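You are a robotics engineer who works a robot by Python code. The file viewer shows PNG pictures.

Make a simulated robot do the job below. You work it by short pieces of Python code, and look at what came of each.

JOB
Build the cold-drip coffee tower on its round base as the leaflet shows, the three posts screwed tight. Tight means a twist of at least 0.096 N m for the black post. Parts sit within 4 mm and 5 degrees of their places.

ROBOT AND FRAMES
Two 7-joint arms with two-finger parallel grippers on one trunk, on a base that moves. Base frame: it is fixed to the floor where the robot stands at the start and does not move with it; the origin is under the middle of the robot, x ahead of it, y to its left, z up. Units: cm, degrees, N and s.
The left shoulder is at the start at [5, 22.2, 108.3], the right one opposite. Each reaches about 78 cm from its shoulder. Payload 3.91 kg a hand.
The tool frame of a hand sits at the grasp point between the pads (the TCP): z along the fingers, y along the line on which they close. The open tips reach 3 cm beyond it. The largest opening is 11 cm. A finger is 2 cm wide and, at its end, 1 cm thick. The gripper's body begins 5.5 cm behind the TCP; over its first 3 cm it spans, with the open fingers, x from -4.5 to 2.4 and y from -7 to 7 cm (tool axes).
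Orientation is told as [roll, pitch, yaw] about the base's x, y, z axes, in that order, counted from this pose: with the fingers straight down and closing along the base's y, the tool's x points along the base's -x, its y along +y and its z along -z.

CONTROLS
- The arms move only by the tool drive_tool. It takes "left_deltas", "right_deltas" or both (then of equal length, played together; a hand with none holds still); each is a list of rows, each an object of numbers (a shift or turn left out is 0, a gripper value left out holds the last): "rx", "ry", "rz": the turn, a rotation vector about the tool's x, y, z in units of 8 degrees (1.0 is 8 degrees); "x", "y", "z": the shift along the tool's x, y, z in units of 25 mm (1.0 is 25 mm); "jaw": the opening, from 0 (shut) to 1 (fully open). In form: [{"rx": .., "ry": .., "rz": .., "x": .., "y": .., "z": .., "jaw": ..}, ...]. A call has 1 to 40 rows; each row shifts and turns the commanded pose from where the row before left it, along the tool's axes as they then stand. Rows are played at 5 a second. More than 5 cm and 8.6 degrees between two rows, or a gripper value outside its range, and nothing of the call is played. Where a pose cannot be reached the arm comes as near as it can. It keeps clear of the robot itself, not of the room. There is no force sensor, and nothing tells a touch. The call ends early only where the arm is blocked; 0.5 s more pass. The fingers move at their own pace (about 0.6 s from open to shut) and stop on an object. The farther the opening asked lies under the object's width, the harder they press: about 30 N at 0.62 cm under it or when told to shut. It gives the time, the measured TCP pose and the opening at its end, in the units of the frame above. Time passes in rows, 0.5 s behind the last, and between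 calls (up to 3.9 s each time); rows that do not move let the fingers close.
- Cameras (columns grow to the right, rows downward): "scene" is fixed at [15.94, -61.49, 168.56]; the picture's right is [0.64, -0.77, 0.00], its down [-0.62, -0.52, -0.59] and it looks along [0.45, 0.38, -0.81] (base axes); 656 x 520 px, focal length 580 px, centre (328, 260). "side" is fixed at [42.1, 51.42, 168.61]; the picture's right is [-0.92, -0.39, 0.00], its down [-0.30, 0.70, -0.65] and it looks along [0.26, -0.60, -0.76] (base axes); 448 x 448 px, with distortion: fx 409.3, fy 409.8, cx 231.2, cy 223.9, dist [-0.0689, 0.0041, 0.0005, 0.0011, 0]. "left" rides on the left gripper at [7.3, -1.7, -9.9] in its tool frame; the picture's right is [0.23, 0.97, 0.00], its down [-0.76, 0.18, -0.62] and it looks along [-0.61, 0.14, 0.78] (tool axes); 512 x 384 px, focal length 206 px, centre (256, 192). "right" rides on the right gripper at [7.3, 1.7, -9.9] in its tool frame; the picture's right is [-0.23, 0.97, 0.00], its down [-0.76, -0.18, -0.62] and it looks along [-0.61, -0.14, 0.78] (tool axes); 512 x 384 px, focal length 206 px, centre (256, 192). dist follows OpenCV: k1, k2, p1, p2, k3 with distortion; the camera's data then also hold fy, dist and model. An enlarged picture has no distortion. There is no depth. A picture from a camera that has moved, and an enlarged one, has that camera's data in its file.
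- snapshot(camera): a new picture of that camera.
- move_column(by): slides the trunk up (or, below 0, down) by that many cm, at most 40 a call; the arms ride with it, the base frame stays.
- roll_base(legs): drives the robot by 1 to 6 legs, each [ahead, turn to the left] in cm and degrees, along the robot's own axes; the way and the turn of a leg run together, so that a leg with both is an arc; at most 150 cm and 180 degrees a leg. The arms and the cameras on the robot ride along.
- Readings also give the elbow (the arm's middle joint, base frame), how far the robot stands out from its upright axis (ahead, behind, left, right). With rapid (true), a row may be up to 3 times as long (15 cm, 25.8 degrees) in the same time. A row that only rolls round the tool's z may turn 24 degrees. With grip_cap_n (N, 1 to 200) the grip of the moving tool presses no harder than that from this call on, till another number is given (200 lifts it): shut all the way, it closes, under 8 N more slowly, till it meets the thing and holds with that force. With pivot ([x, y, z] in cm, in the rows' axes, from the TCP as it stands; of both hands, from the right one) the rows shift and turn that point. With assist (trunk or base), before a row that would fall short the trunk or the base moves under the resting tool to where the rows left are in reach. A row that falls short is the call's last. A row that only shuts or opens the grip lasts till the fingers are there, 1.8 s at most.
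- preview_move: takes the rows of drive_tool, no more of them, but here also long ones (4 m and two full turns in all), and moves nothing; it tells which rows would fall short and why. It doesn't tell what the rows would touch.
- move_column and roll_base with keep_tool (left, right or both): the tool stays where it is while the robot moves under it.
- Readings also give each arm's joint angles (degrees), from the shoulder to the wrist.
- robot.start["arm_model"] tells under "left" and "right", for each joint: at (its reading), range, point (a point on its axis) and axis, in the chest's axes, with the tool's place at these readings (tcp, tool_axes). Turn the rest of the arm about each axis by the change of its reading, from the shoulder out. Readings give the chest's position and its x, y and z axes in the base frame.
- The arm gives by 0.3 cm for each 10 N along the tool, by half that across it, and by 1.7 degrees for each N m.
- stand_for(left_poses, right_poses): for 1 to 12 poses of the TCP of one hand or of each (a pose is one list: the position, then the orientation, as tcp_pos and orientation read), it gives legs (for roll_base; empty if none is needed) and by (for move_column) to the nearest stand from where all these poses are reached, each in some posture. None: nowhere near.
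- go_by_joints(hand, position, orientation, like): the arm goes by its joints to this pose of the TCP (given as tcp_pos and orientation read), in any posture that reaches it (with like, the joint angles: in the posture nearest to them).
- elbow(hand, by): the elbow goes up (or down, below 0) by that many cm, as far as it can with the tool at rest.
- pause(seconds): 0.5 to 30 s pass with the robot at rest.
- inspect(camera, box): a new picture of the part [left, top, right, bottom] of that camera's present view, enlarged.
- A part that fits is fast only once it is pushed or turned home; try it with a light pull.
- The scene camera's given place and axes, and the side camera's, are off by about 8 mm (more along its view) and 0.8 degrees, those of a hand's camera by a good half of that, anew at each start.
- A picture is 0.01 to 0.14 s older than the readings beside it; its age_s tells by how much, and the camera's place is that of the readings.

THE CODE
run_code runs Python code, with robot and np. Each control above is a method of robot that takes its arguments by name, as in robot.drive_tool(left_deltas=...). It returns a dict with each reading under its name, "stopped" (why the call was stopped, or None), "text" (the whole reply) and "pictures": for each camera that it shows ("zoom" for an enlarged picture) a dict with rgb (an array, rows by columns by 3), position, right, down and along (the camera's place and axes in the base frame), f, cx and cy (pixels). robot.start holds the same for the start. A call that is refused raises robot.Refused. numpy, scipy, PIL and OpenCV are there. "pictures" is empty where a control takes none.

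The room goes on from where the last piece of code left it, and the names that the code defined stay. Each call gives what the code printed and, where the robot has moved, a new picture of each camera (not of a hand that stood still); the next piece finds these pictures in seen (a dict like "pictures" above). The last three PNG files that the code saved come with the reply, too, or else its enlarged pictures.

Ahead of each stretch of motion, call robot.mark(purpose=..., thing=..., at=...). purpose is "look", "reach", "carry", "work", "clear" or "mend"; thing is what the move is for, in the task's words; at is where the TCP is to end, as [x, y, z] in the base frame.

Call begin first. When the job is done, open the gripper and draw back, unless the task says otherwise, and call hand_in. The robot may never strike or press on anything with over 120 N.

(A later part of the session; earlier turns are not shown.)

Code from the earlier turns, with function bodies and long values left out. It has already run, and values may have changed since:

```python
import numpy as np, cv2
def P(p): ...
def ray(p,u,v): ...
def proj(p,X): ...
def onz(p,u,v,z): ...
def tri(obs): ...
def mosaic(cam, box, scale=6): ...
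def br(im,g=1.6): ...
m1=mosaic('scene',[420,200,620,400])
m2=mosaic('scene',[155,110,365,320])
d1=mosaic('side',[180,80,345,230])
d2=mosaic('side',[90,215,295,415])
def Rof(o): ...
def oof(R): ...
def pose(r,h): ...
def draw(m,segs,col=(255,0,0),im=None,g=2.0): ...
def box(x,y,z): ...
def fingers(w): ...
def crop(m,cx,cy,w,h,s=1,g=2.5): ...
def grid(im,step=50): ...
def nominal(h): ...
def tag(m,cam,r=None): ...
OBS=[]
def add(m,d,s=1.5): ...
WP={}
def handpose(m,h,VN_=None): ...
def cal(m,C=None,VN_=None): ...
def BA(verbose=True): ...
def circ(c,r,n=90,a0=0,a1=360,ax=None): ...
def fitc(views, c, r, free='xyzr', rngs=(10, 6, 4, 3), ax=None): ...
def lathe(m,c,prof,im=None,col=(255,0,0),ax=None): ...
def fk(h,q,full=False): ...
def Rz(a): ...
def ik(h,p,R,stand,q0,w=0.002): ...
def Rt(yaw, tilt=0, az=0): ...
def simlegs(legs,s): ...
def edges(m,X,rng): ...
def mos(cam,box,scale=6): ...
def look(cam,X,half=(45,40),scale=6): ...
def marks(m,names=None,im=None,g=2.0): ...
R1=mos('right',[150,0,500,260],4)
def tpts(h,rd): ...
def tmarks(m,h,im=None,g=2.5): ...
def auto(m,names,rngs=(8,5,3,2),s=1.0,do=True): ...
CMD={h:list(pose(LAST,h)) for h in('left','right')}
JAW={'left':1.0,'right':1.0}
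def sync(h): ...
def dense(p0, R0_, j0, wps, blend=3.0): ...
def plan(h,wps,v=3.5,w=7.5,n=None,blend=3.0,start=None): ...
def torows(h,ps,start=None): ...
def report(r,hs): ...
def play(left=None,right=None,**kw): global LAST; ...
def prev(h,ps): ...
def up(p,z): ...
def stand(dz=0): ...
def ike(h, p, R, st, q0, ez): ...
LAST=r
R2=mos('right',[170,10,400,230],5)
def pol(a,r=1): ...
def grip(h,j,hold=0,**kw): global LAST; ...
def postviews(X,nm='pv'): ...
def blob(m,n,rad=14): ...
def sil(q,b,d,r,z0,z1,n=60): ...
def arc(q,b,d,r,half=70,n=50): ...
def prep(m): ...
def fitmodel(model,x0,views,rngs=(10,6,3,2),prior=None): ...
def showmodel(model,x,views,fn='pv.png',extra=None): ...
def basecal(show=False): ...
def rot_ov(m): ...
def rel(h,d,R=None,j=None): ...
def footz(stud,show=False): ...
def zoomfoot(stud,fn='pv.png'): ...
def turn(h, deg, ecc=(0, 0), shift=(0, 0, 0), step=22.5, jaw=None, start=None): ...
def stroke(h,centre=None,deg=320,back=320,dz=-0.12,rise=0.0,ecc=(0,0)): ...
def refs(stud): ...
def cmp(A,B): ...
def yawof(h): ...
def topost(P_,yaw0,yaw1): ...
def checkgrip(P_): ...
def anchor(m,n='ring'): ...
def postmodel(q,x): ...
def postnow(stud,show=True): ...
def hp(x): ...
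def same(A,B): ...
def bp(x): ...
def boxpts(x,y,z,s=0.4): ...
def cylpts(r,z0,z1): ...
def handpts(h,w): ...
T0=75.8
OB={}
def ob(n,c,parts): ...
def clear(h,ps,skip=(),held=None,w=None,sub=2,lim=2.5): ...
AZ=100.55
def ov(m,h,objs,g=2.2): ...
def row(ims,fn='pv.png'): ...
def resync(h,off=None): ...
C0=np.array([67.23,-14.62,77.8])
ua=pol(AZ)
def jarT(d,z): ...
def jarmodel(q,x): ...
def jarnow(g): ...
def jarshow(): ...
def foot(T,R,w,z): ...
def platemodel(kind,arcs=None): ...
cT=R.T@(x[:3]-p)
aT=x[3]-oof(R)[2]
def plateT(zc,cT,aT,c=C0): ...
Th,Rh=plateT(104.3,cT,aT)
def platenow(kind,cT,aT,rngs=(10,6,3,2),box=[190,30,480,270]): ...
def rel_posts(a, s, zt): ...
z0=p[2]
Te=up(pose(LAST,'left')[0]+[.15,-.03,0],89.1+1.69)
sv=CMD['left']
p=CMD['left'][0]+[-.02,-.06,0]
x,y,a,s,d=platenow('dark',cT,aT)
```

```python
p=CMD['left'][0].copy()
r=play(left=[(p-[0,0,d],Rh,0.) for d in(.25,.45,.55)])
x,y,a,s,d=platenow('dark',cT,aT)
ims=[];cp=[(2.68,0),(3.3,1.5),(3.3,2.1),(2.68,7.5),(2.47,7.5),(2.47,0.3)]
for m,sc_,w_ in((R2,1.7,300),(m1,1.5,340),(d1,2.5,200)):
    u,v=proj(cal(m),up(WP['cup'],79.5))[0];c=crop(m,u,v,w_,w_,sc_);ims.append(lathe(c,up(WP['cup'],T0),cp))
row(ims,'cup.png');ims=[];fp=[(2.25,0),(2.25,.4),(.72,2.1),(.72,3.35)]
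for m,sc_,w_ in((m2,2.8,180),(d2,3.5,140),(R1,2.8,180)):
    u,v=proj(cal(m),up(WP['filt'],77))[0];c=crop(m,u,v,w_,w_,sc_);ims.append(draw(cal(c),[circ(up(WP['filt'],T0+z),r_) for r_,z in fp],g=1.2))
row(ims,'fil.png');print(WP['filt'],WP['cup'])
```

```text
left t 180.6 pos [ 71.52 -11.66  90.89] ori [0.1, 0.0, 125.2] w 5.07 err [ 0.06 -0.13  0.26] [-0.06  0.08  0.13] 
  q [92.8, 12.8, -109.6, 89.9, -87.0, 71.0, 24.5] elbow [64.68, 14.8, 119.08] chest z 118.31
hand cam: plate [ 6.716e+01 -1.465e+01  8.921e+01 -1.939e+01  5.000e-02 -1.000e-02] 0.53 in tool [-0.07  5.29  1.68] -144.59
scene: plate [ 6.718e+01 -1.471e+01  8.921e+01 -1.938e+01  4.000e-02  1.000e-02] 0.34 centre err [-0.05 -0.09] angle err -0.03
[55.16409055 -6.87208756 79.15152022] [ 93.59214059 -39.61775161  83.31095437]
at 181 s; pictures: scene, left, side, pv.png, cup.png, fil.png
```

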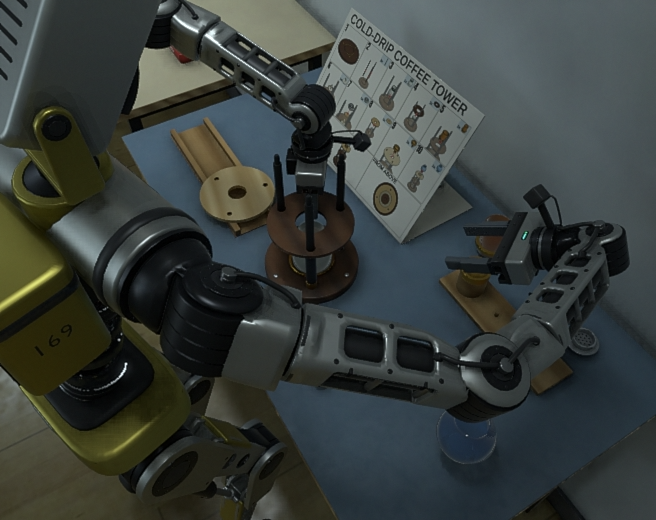

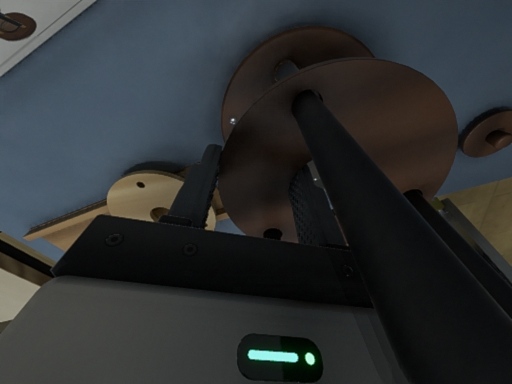

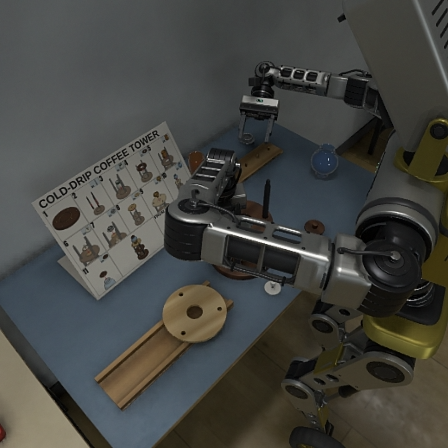

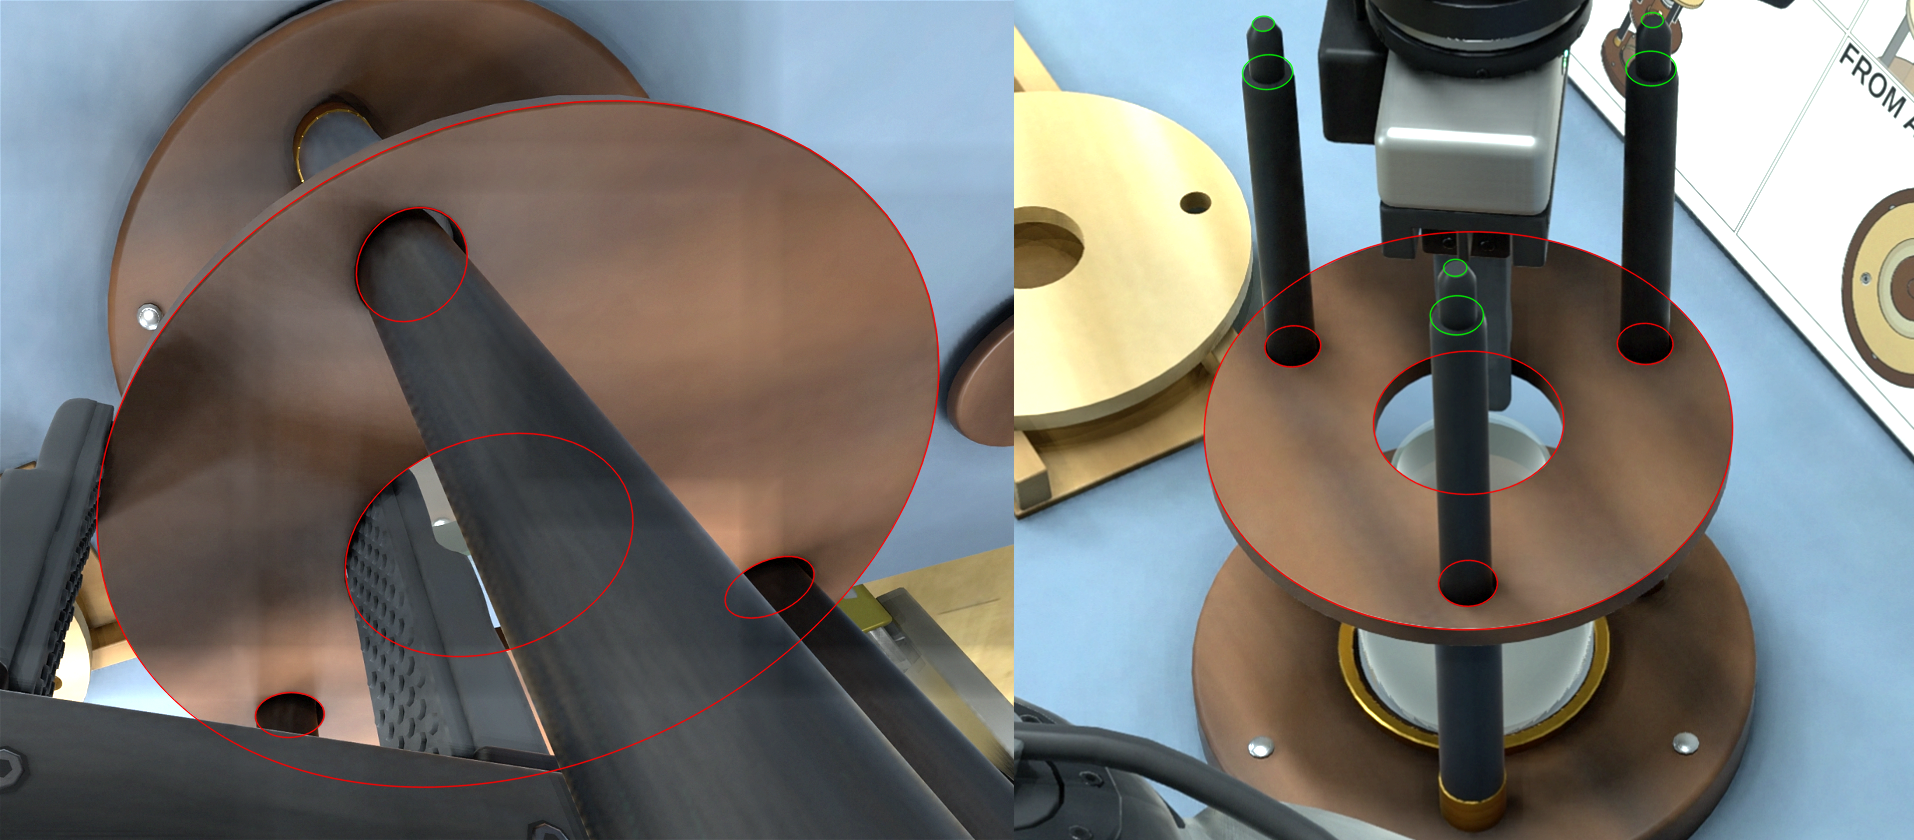

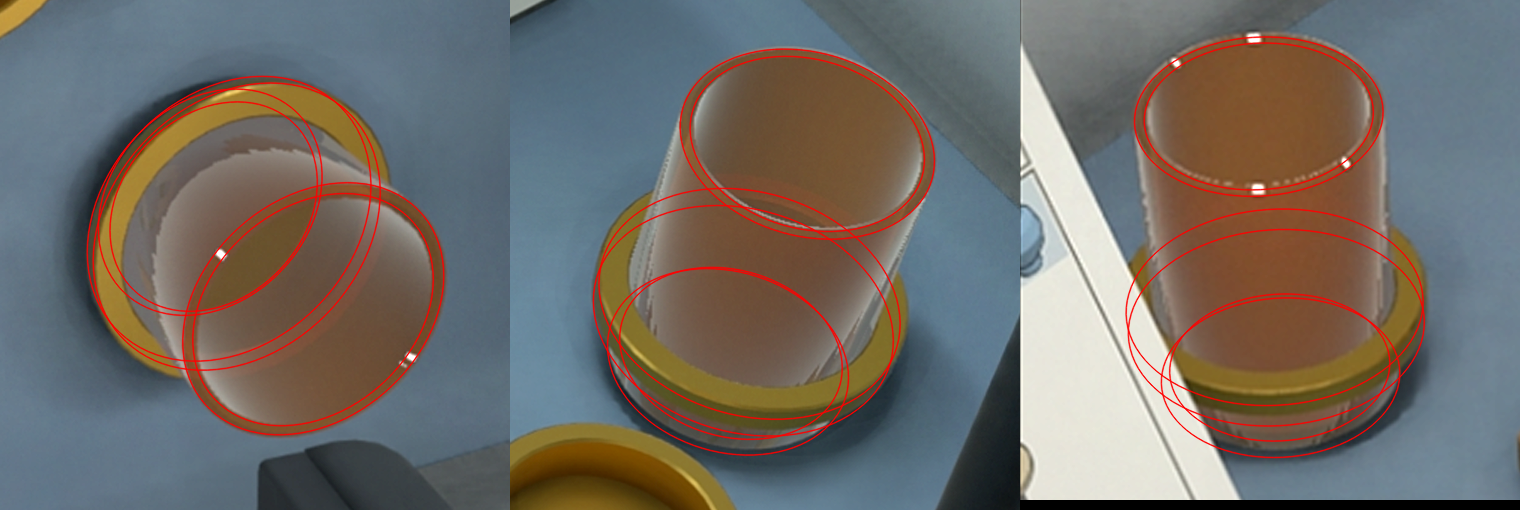

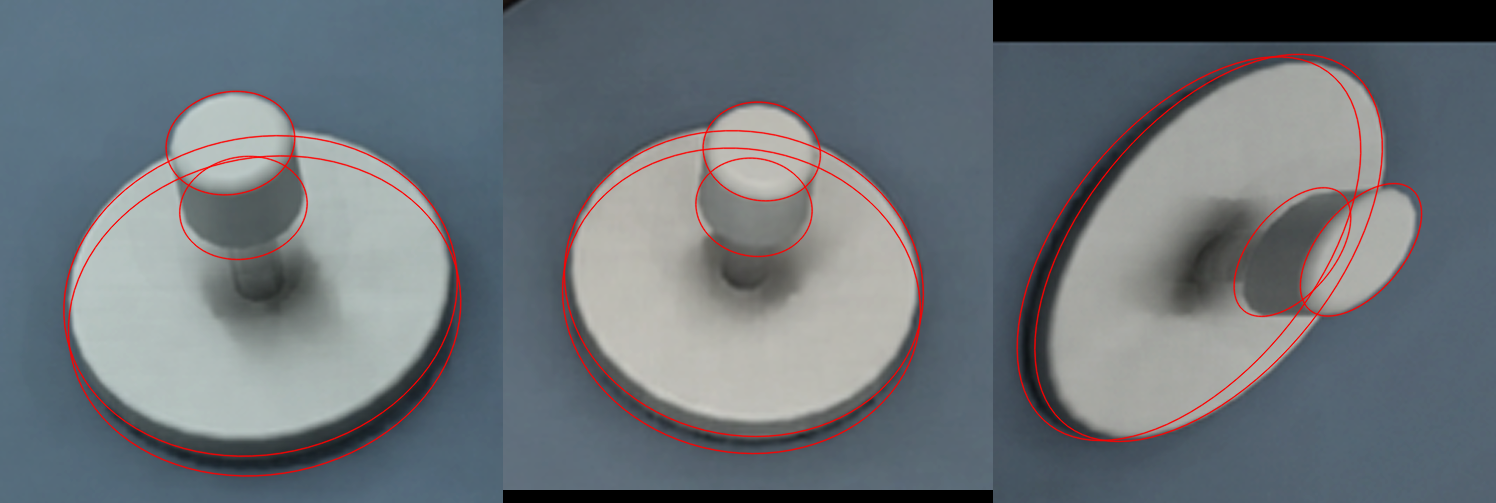

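```python
T0=75.95
ob('dark',C0,[(7.9,88.4,89.2)]);ob('cup',WP['cup'],[(3.4,T0,78.2),(2.7,78,83.3)])
AC=28;RC=Rt(AC-180,52,AC);zc=RC[:,2];GC=up(WP['cup'],82.15);TC=GC-2.1*zc
resync('right',[-.15,-.1,-.05]);resync('left',[.2,-.05,.1])
JL=JAW['left'];JAW['left']=0.57
p=CMD['left'][0];F=WP['filt'];RF=Rt(100.55)
wl=[(up(p,107.5),Rh,0.57,1.5),([60,-6,108],Rt(110),0.4,5),(up(F,103),RF,0.3,3),(up(F,90),RF,0.3)]
pl=plan('left',wl,v=2.6,blend=2)
wr=[(TC-7*zc+[0,0,1],RC,0.66,3),(TC,RC,0.66)]
pr=plan('right',wr,n=len(pl)-2);print(len(pl))
clear('left',pl,skip=['dark']);clear('left',[(up(F,81.0),RF,0.3)] ,sub=1);clear('right',pr);prev('left',pl+[(up(F,81.0),RF,0.3)]);
RC2=Rt(AZ-180,52,AZ);zc2=RC2[:,2];TC2=up(C0,82.15-77.55+89.2)-2.1*zc2
prev('right',pr+[(TC+[-3,0,10],RC,.5),(TC2-ua*14+[0,0,3],RC2,.5),(TC2+[0,0,3],RC2,.5),(TC2,RC2,.5)])
sv=CMD['right'];CMD['right']=[TC2-ua*14+[0,0,3],RC2];clear('right',[(TC2+[0,0,3],RC2,.53),(TC2,RC2,.53)],sub=8);CMD['right']=sv
JAW['left']=JL
```

```text
21
clearances [(('postB', 'wrist'), (0.67, 0)), (('postA', 'bulge'), (0.72, 1)), (('jar', 'finger'), (1.69, 0)), (('postA', 'wrist'), (1.79, 0)), (('postB', 'body'), (1.89, 1)), (('postB', 'cam'), (2.24, 0))]
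clearances [(('dark', 'cam'), (0.79, 0)), (('filter', 'finger'), (0.91, 0)), (('dark', 'body'), (1.26, 0)), (('table', 'finger'), (2.05, 0))]
clearances [(('valve', 'bulge'), (0.78, 18)), (('cup', 'finger'), (0.95, 17)), (('valve', 'body'), (2.21, 18))]
every row is in reach
every row is in reach
clearances [(('postC', 'finger'), (0.43, 0)), (('postB', 'finger'), (0.49, 1)), (('postC', 'body'), (0.78, 1)), (('postB', 'body'), (0.8, 1))]
at 181 s; pictures: scene, side
```

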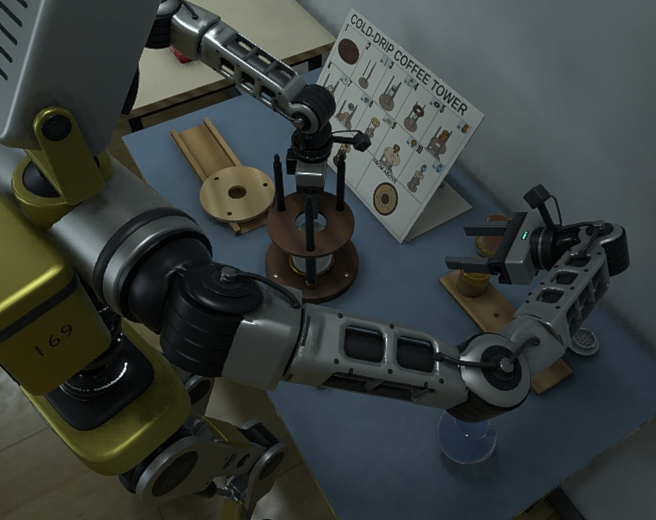

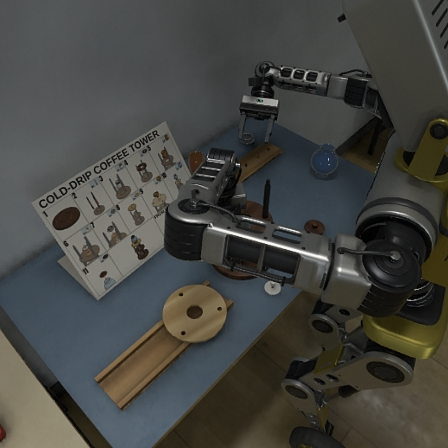

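```python
robot.mark(purpose='clear',thing='dark plate',at=up(CMD['left'][0],107.5).round(1).tolist())
grip('left',0.57)
pl=plan('left',wl,v=2.6,blend=2)
pr=[(CMD['right'][0],CMD['right'][1],JAW['right'])]*3+plan('right',[(TC-7*zc+[0,0,1.2],RC,0.66,3),(TC+[0,0,.3],RC,0.66)],n=len(pl)-3)
robot.mark(purpose='reach',thing='amber cup',at=TC.round(1).tolist())
r=play(left=pl,right=pr+[pr[-1]])
cp=[(3.4,1.6),(3.4,2.2),(2.68,7.35),(2.47,7.35)]
a=look('right',GC,(100,90),4);b=look('side',GC,(35,40));c=look('scene',GC,(45,50))
row([ov(m,'right',[(up(WP['cup'],T0),cp)]) for m in(a,b,c)])
def rimfit(m,c,rs,rngs=(10,6,3,2)):
    f=lambda q,x:[circ(x,r_,120) for r_ in rs]
    return fitmodel(f,c,m if isinstance(m,list) else [m],rngs=rngs)
x,e,n=rimfit(a,WP['cup'],(2.68,2.47));p,R=handpose(a,'right');print(x.round(2),e,WP['cup'].round(2),'rim in tool',(R.T@(x-p)).round(2),'wanted',(RC.T@(WP['cup']-TC)).round(2))
```

```text
left t 181.2 pos [ 71.52 -11.65  90.61] ori [0.1, 0.0, 125.2] w 6.29 err [-0.14 -0.07 -0.12] [-0.06  0.08  0.13] 
  q [92.6, 12.7, -109.8, 89.8, -87.2, 70.8, 24.5] elbow [64.57, 14.89, 118.9] chest z 118.3
left t 186.7 pos [54.83 -6.87 90.04] ori [-0.1, 0.2, 100.7] w 3.24 err [-0.33  0.    0.04] [-0.18 -0.14  0.15] 
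  q [93.5, 20.2, -114.9, 128.4, -102.5, 69.3, 33.7] elbow [63.77, 18.68, 119.64] chest z 118.51
right t 186.7 pos [ 92.51 -40.47  85.8 ] ori [-3.4, 54.2, -154.8] w 7.23 err [ 0.38 -0.08  2.06] [ 2.81 -1.05 -0.08] 
  q [55.5, 38.8, -68.5, 54.2, -73.1, 26.1, -43.8] elbow [51.8, -51.15, 105.44] chest z 118.51
[ 93.65 -39.48  82.8 ] 0.98 [ 93.59 -39.62  83.31] rim in tool [-1.59 -0.23  2.95] wanted [ 0.91 -0.    1.39]
at 187 s; pictures: scene, right, left, side, pv.png
```

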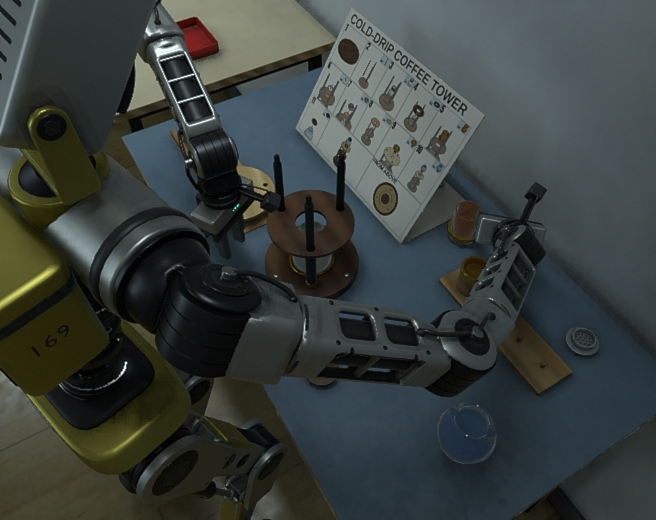

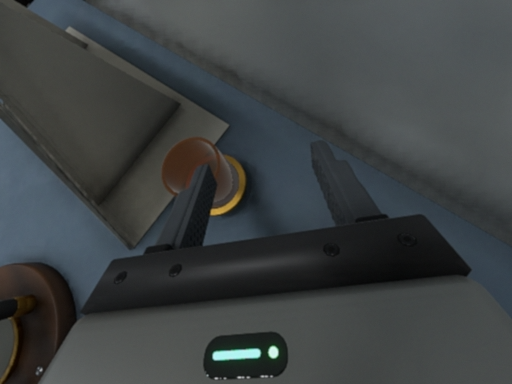

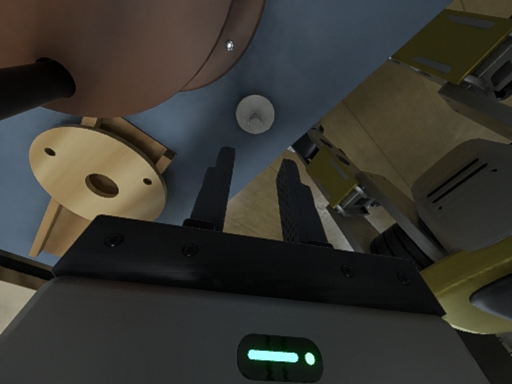

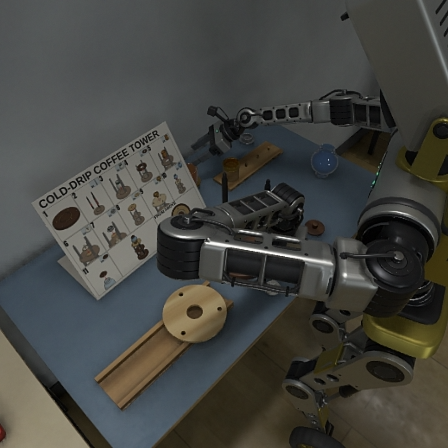

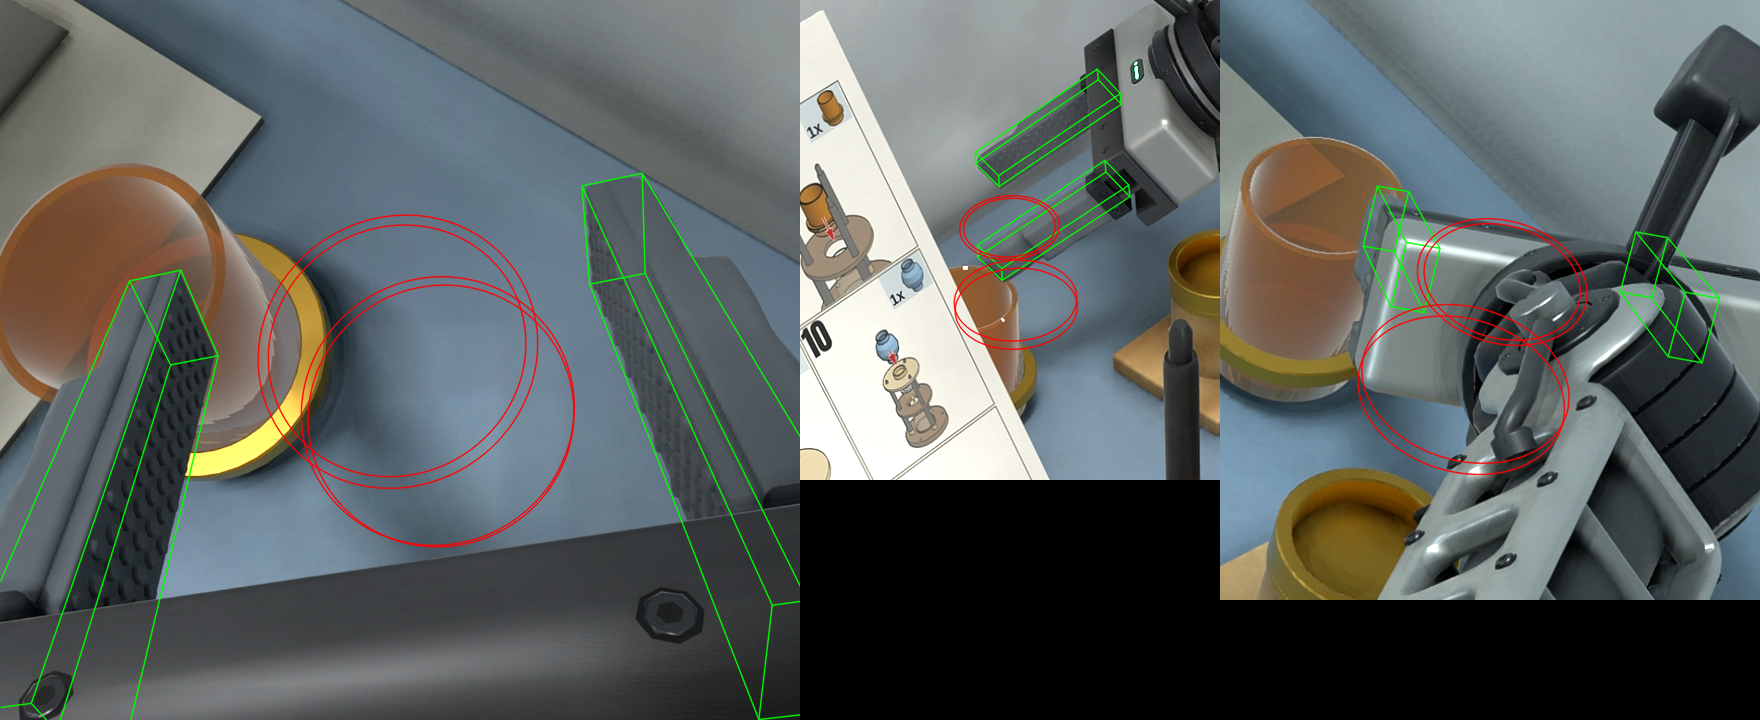

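```python
p=CMD['right'][0].copy()
robot.mark(purpose='mend',thing='amber cup',at=(p+[0,0,4.5]).round(1).tolist())
r=play(right=[(p+[0,0,d],RC,.66) for d in(1.0,2.0,3.0,4.0,4.5)])
a=mos('right',[60,40,360,260],4);b=look('side',[92.5,-34,80],(35,40));c=look('scene',[92.5,-34,80],(60,50))
row([br(m['rgb'],2) for m in(a,c)])
print(tri([(cal(tag(dict(seen['scene']),'scene',LAST)),464,208),(cal(tag(dict(seen['right']),'right',LAST)),195,168)]))
```

```text
right t 188.0 pos [ 92.31 -40.48  88.18] ori [-0.2, 52.2, -152.3] w 7.26 err [ 0.18 -0.09 -0.06] [ 0.2  -0.12 -0.14] 
  q [60.9, 42.8, -75.2, 61.4, -81.7, 25.9, -30.2] elbow [51.69, -52.6, 107.8] chest z 118.48
(array([ 93.45272961, -32.06156601,  82.71547421]), [0.12, 0.12])
at 188 s; pictures: scene, right, side, pv.png
```

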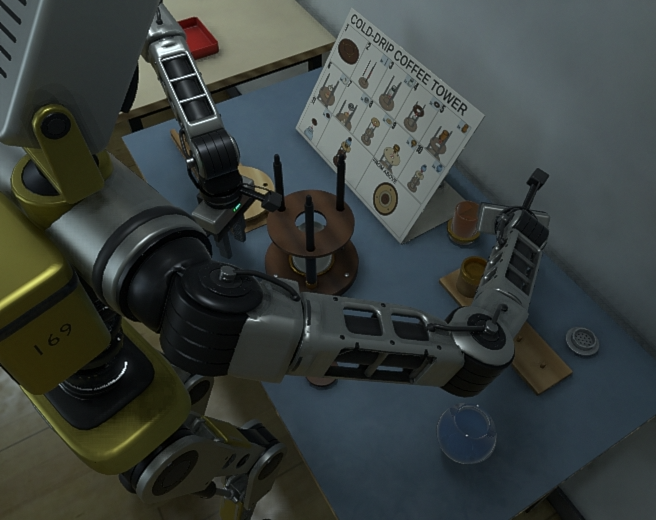

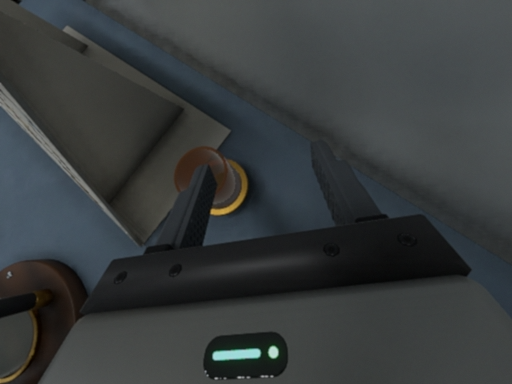

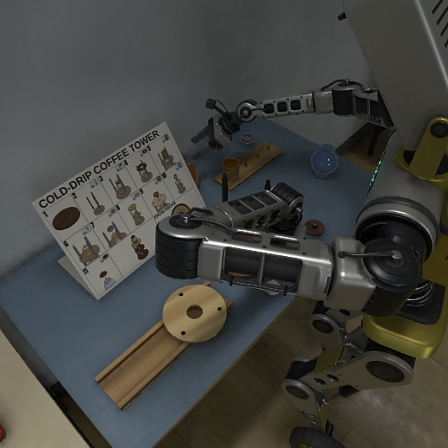

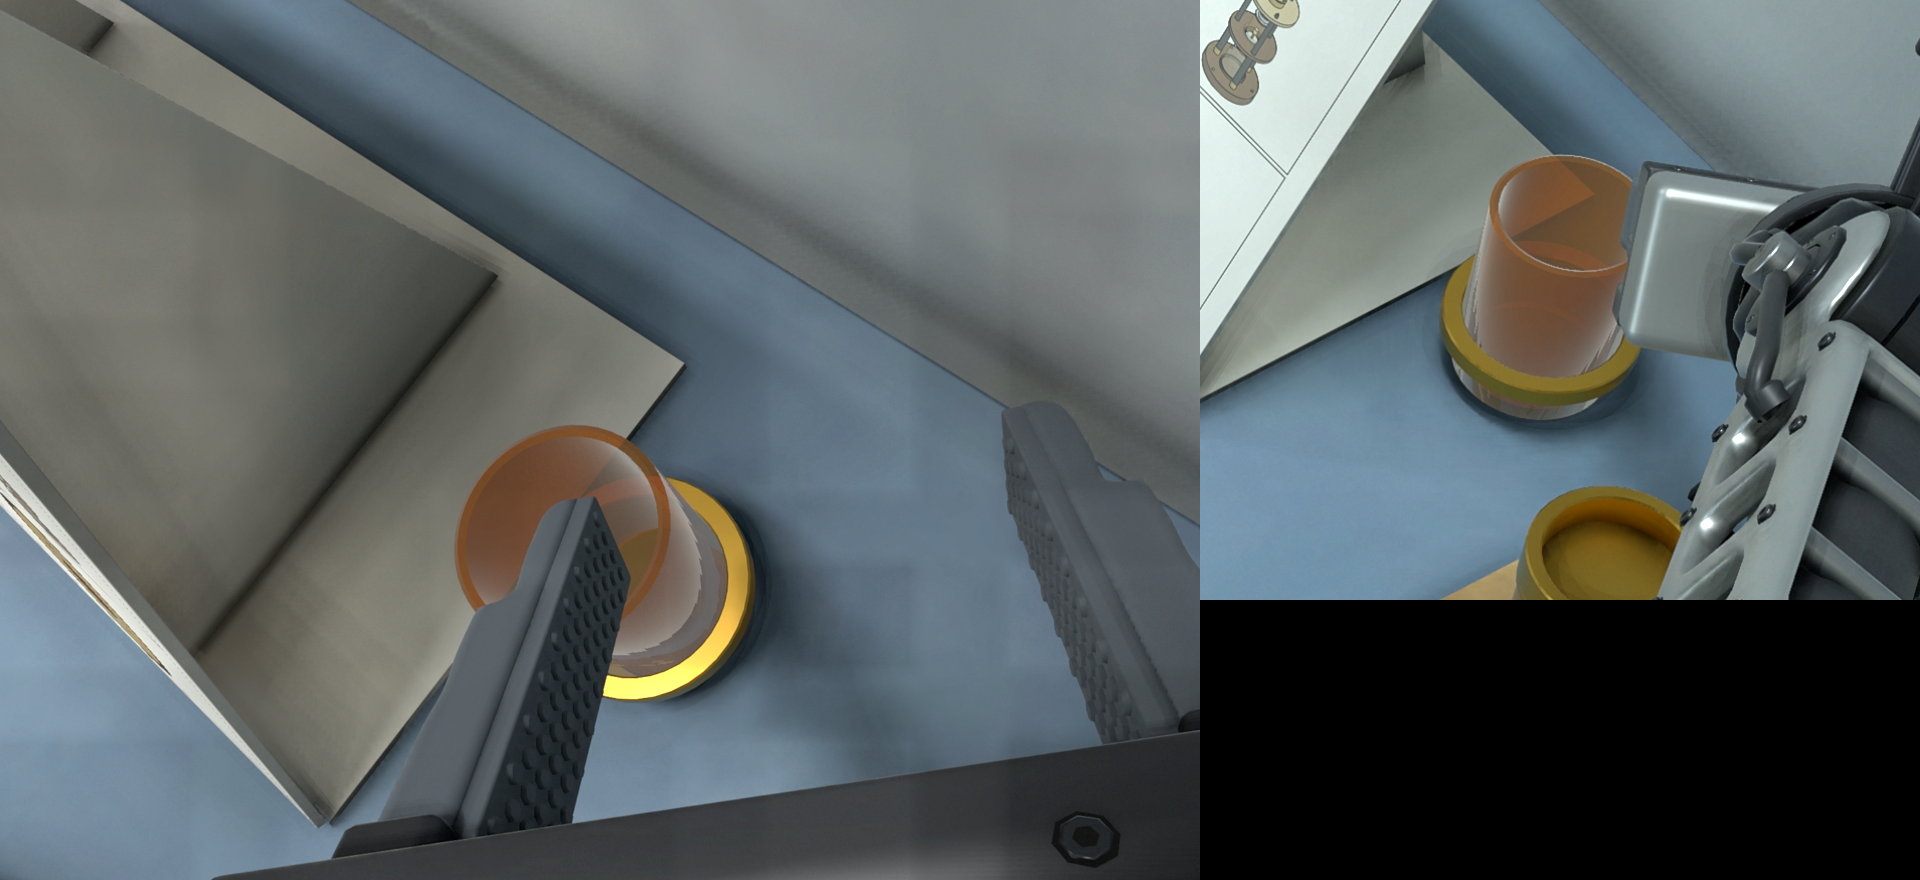

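```python
g=tri([(cal(a),563,534),(cal(c),366,213)]);print(g)
x,e,n=rimfit([a,c],g[0],(2.68,2.47));print(x.round(2),e,n)
WP['cup']=up(x,83.3);OBS[:]=[o for o in OBS if o[1]!='cup'];cupxy=WP['cup'].copy()
ob('cup',cupxy,[(3.4,T0,78.2),(2.7,78,83.3)])
row([lathe(m,up(cupxy,T0),cp) for m in(a,c)])
resync('right',[.15,-.08,-.05])
for AC in(12,20,28):
    RC=Rt(AC-180,52,AC);zc=RC[:,2];GC=up(cupxy,82.15);TC=GC-2.1*zc
    pr=plan('right',[(TC-4.5*zc+[0,0,1.5],RC,0.66,2),(TC,RC,0.66)],v=2);print(AC);clear('right',pr,lim=3.5)
```

```text
(array([ 93.02245512, -33.14245305,  83.14433824]), [0.1, 0.1])
[ 92.95 -33.36  83.5 ] 0.81 296
12
clearances [(('cup', 'finger'), (0.95, 7)), (('leaflet', 'finger'), (2.1, 5)), (('valve', 'bulge'), (2.17, 8)), (('leaflet', 'body'), (2.72, 8)), (('valve', 'body'), (2.98, 8))]
20
clearances [(('cup', 'finger'), (0.95, 6)), (('valve', 'bulge'), (1.58, 7)), (('leaflet', 'finger'), (2.61, 4)), (('valve', 'body'), (3.36, 7))]
28
clearances [(('cup', 'finger'), (0.95, 6)), (('valve', 'bulge'), (1.49, 7)), (('leaflet', 'finger'), (3.1, 5))]
at 188 s; pictures: pv.png
```

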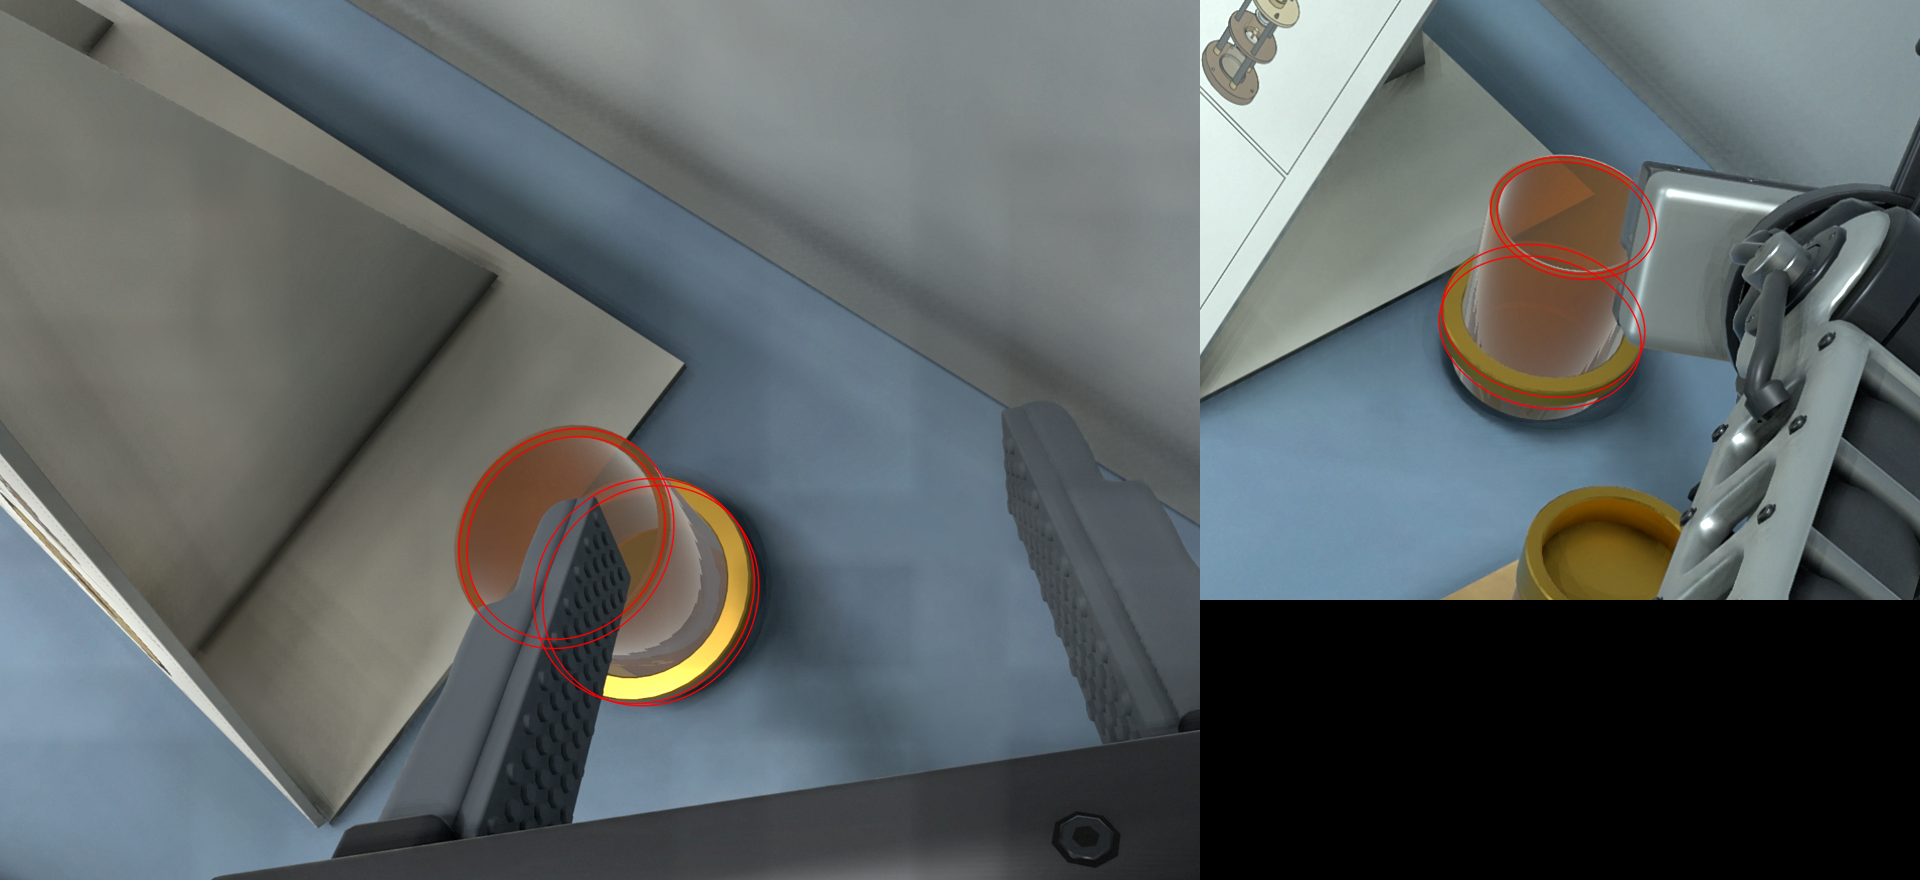

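```python
cupxy=np.array([93.0,-33.28,83.3]);WP['cup']=cupxy.copy();GC=up(cupxy,82.15);TC=GC-2.1*zc
robot.mark(purpose='reach',thing='amber cup',at=TC.round(1).tolist())
r=play(right=plan('right',[(TC-4.5*zc+[0,0,1.0],RC,0.68)],v=2))
def cupcheck():
    a=look('right',cupxy,(80,75),5);c=look('scene',GC,(45,50))
    x,e,n=rimfit(a,cupxy,(2.68,2.47));p,R=handpose(a,'right');print(x.round(2),e,'rim in tool',(R.T@(x-p)).round(2),'wanted',(RC.T@(cupxy-TC)).round(2))
    row([ov(m,'right',[(up(cupxy,T0),cp)]) for m in(a,c)]);return R.T@(x-p)
rt=cupcheck()
```

```text
right t 189.8 pos [ 88.27 -35.63  87.41] ori [0.0, 52.2, -152.3] w 7.45 err [-0.14  0.09  0.2 ] [ 0.09 -0.18 -0.3 ] 
  q [60.8, 47.3, -82.5, 78.5, -110.7, 20.2, 4.7] elbow [50.11, -54.26, 108.32] chest z 118.49
[ 93.06 -33.29  83.34] 0.72 rim in tool [0.05 0.16 6.7 ] wanted [ 0.91 -0.    1.39]
at 190 s; pictures: scene, right, side, pv.png
```

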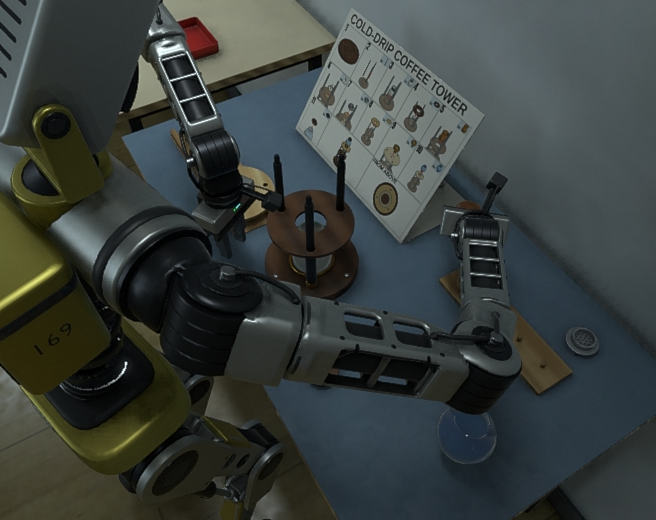

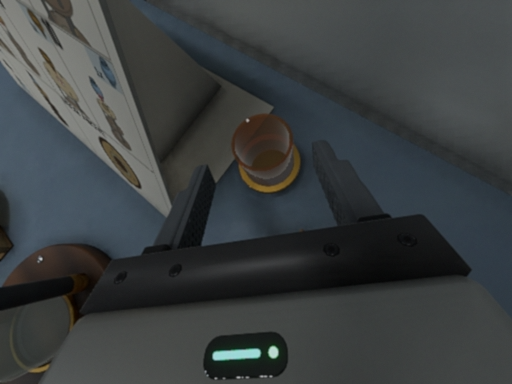

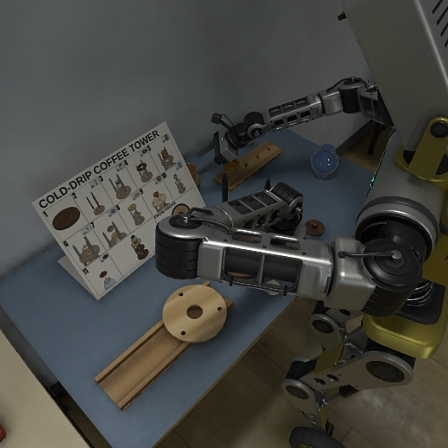

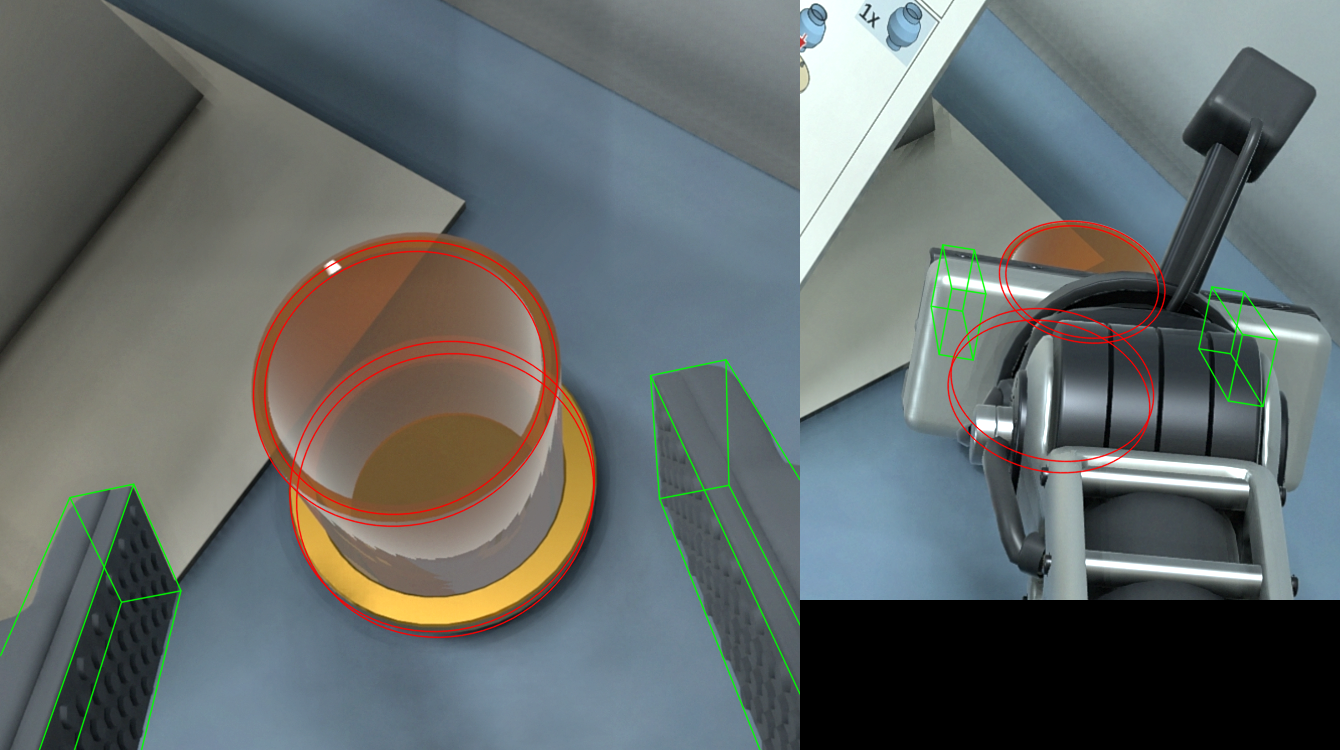

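```python
d=rt-np.array([0.91,0,1.39]);p=CMD['right'][0].copy()
r=play(right=plan('right',[(p+RC@(d*[.7,1,.45]),RC,0.66),(p+RC@d,RC,0.62)],v=1.3,blend=1))
rt=cupcheck()
```

```text
right t 191.9 pos [ 91.67 -34.18  83.32] ori [-0.1, 52.2, -152.3] w 6.83 err [-0.04 -0.04  0.06] [ 0.15 -0.15 -0.22] 
  q [59.3, 36.4, -82.6, 61.3, -94.4, 16.9, -14.6] elbow [53.26, -49.91, 105.86] chest z 118.49
[ 92.94 -33.3   83.39] 0.15 rim in tool [ 0.99 -0.18  1.17] wanted [ 0.91 -0.    1.39]
at 192 s; pictures: scene, right, side, pv.png
```

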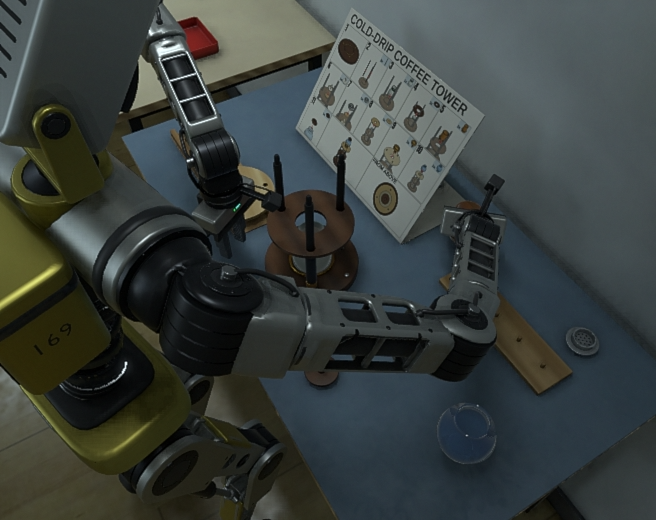

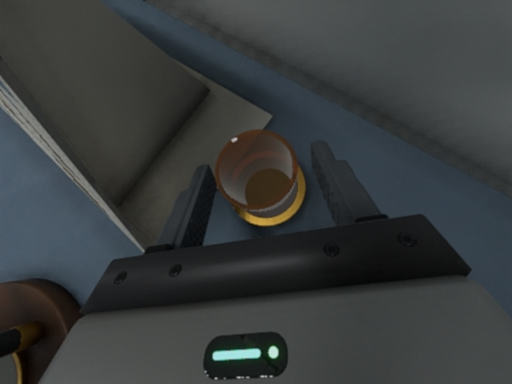

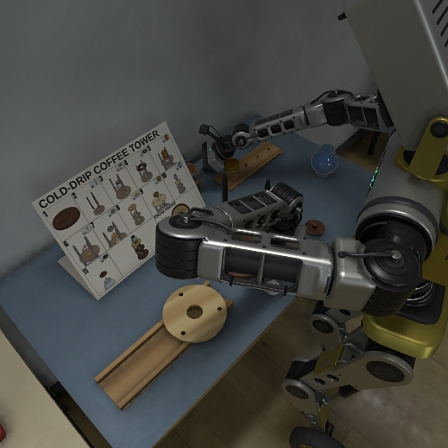

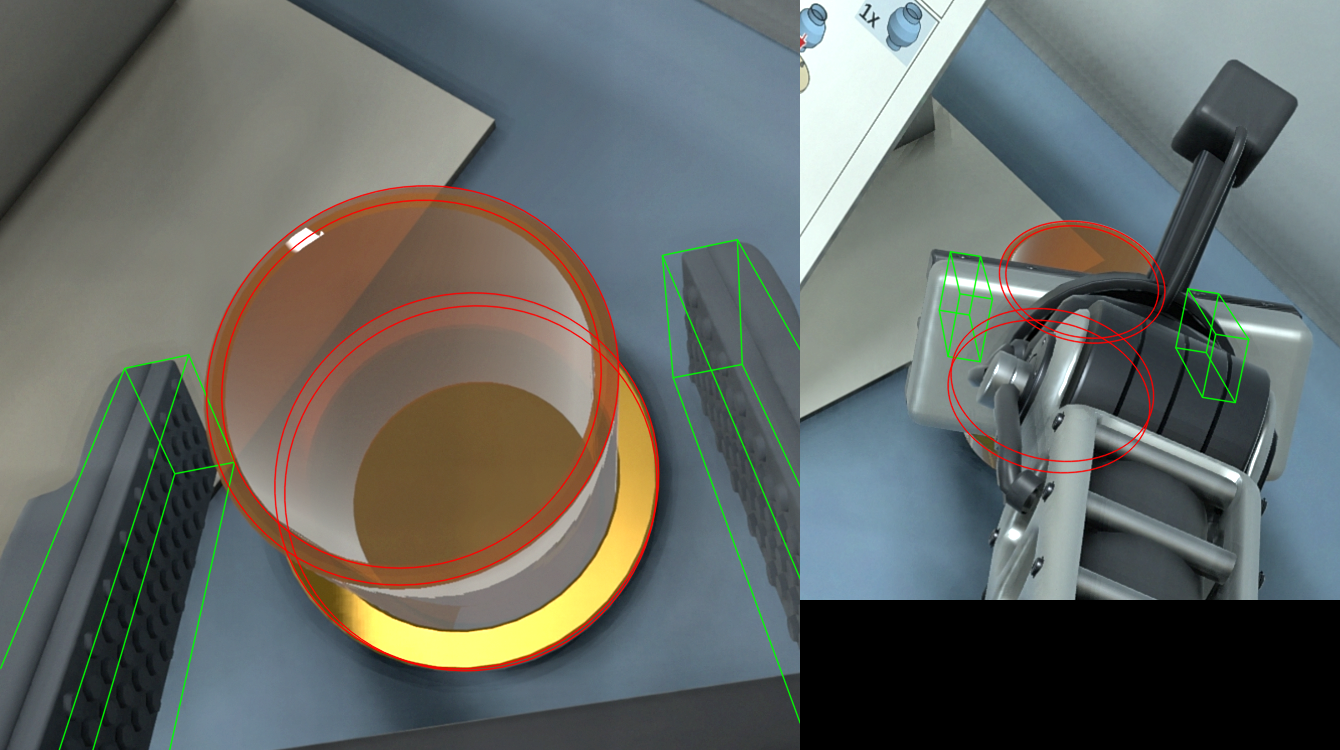

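```python
p=CMD['right'][0]+RC@[0,-.16,-.1]
r=play(right=[(p,RC,0.55)]);grip('right',0.0)
rt=cupcheck()
RC2=Rt(AZ-180,52,AZ);zc2=RC2[:,2];upT=RC.T@[0,0,1]
held=np.vstack([circ(rt+upT*z,r_,40,ax=upT) for r_,z in((2.7,0),(2.7,-3),(3.4,-5.15),(3.4,-5.75),(2.7,-7.35))])
def cupT(d,zrim): return up(C0-ua*d,zrim)-RC2@rt
p=CMD['right'][0].copy()
wc=[(p+[-.3,-.5,3],RC,None,1.5),(p+[-4,-4.5,12],Rt(45-180,52,45),None,5),(cupT(17,98.5),Rt(90-180,52,90),None,5),(cupT(11,98.0),RC2,None,2),(cupT(7,97.8),RC2)]
del OB['cup'];pr=plan('right',wc,v=2.8,w=7);print(len(pr));clear('right',pr,held=held,w=5.4,lim=3);prev('right',pr)
```

```text
right t 192.4 pos [ 91.63 -34.05  83.56] ori [-0.2, 52.3, -152.4] w 6.02 err [ 0.07 -0.01  0.24] [ 0.25 -0.21 -0.24] 
  q [59.5, 36.7, -83.0, 62.2, -96.2, 16.8, -12.3] elbow [53.34, -50.43, 106.37] chest z 118.49
right t 193.2 pos [ 91.61 -34.09  83.61] ori [-0.1, 52.0, -152.3] w 5.27 err [ 0.05 -0.05  0.29] [ 0.05  0.03 -0.22] 
  q [59.7, 36.7, -83.2, 62.4, -96.7, 17.1, -11.7] elbow [53.34, -50.43, 106.37] chest z 118.49
[ 93.09 -33.28  83.31] 0.53 rim in tool [ 0.8  -0.03  1.51] wanted [ 0.91 -0.    1.39]
17
clearances [(('table', 'held'), (0.31, 0)), (('dark', 'held'), (1.25, 16)), (('valve', 'bulge'), (1.86, 0)), (('postC', 'finger'), (2.41, 16)), (('postB', 'finger'), (2.42, 16)), (('postC', 'held'), (2.54, 16)), (('postB', 'held'), (2.59, 16))]
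every row is in reach
at 193 s; pictures: scene, right, side, pv.png
```

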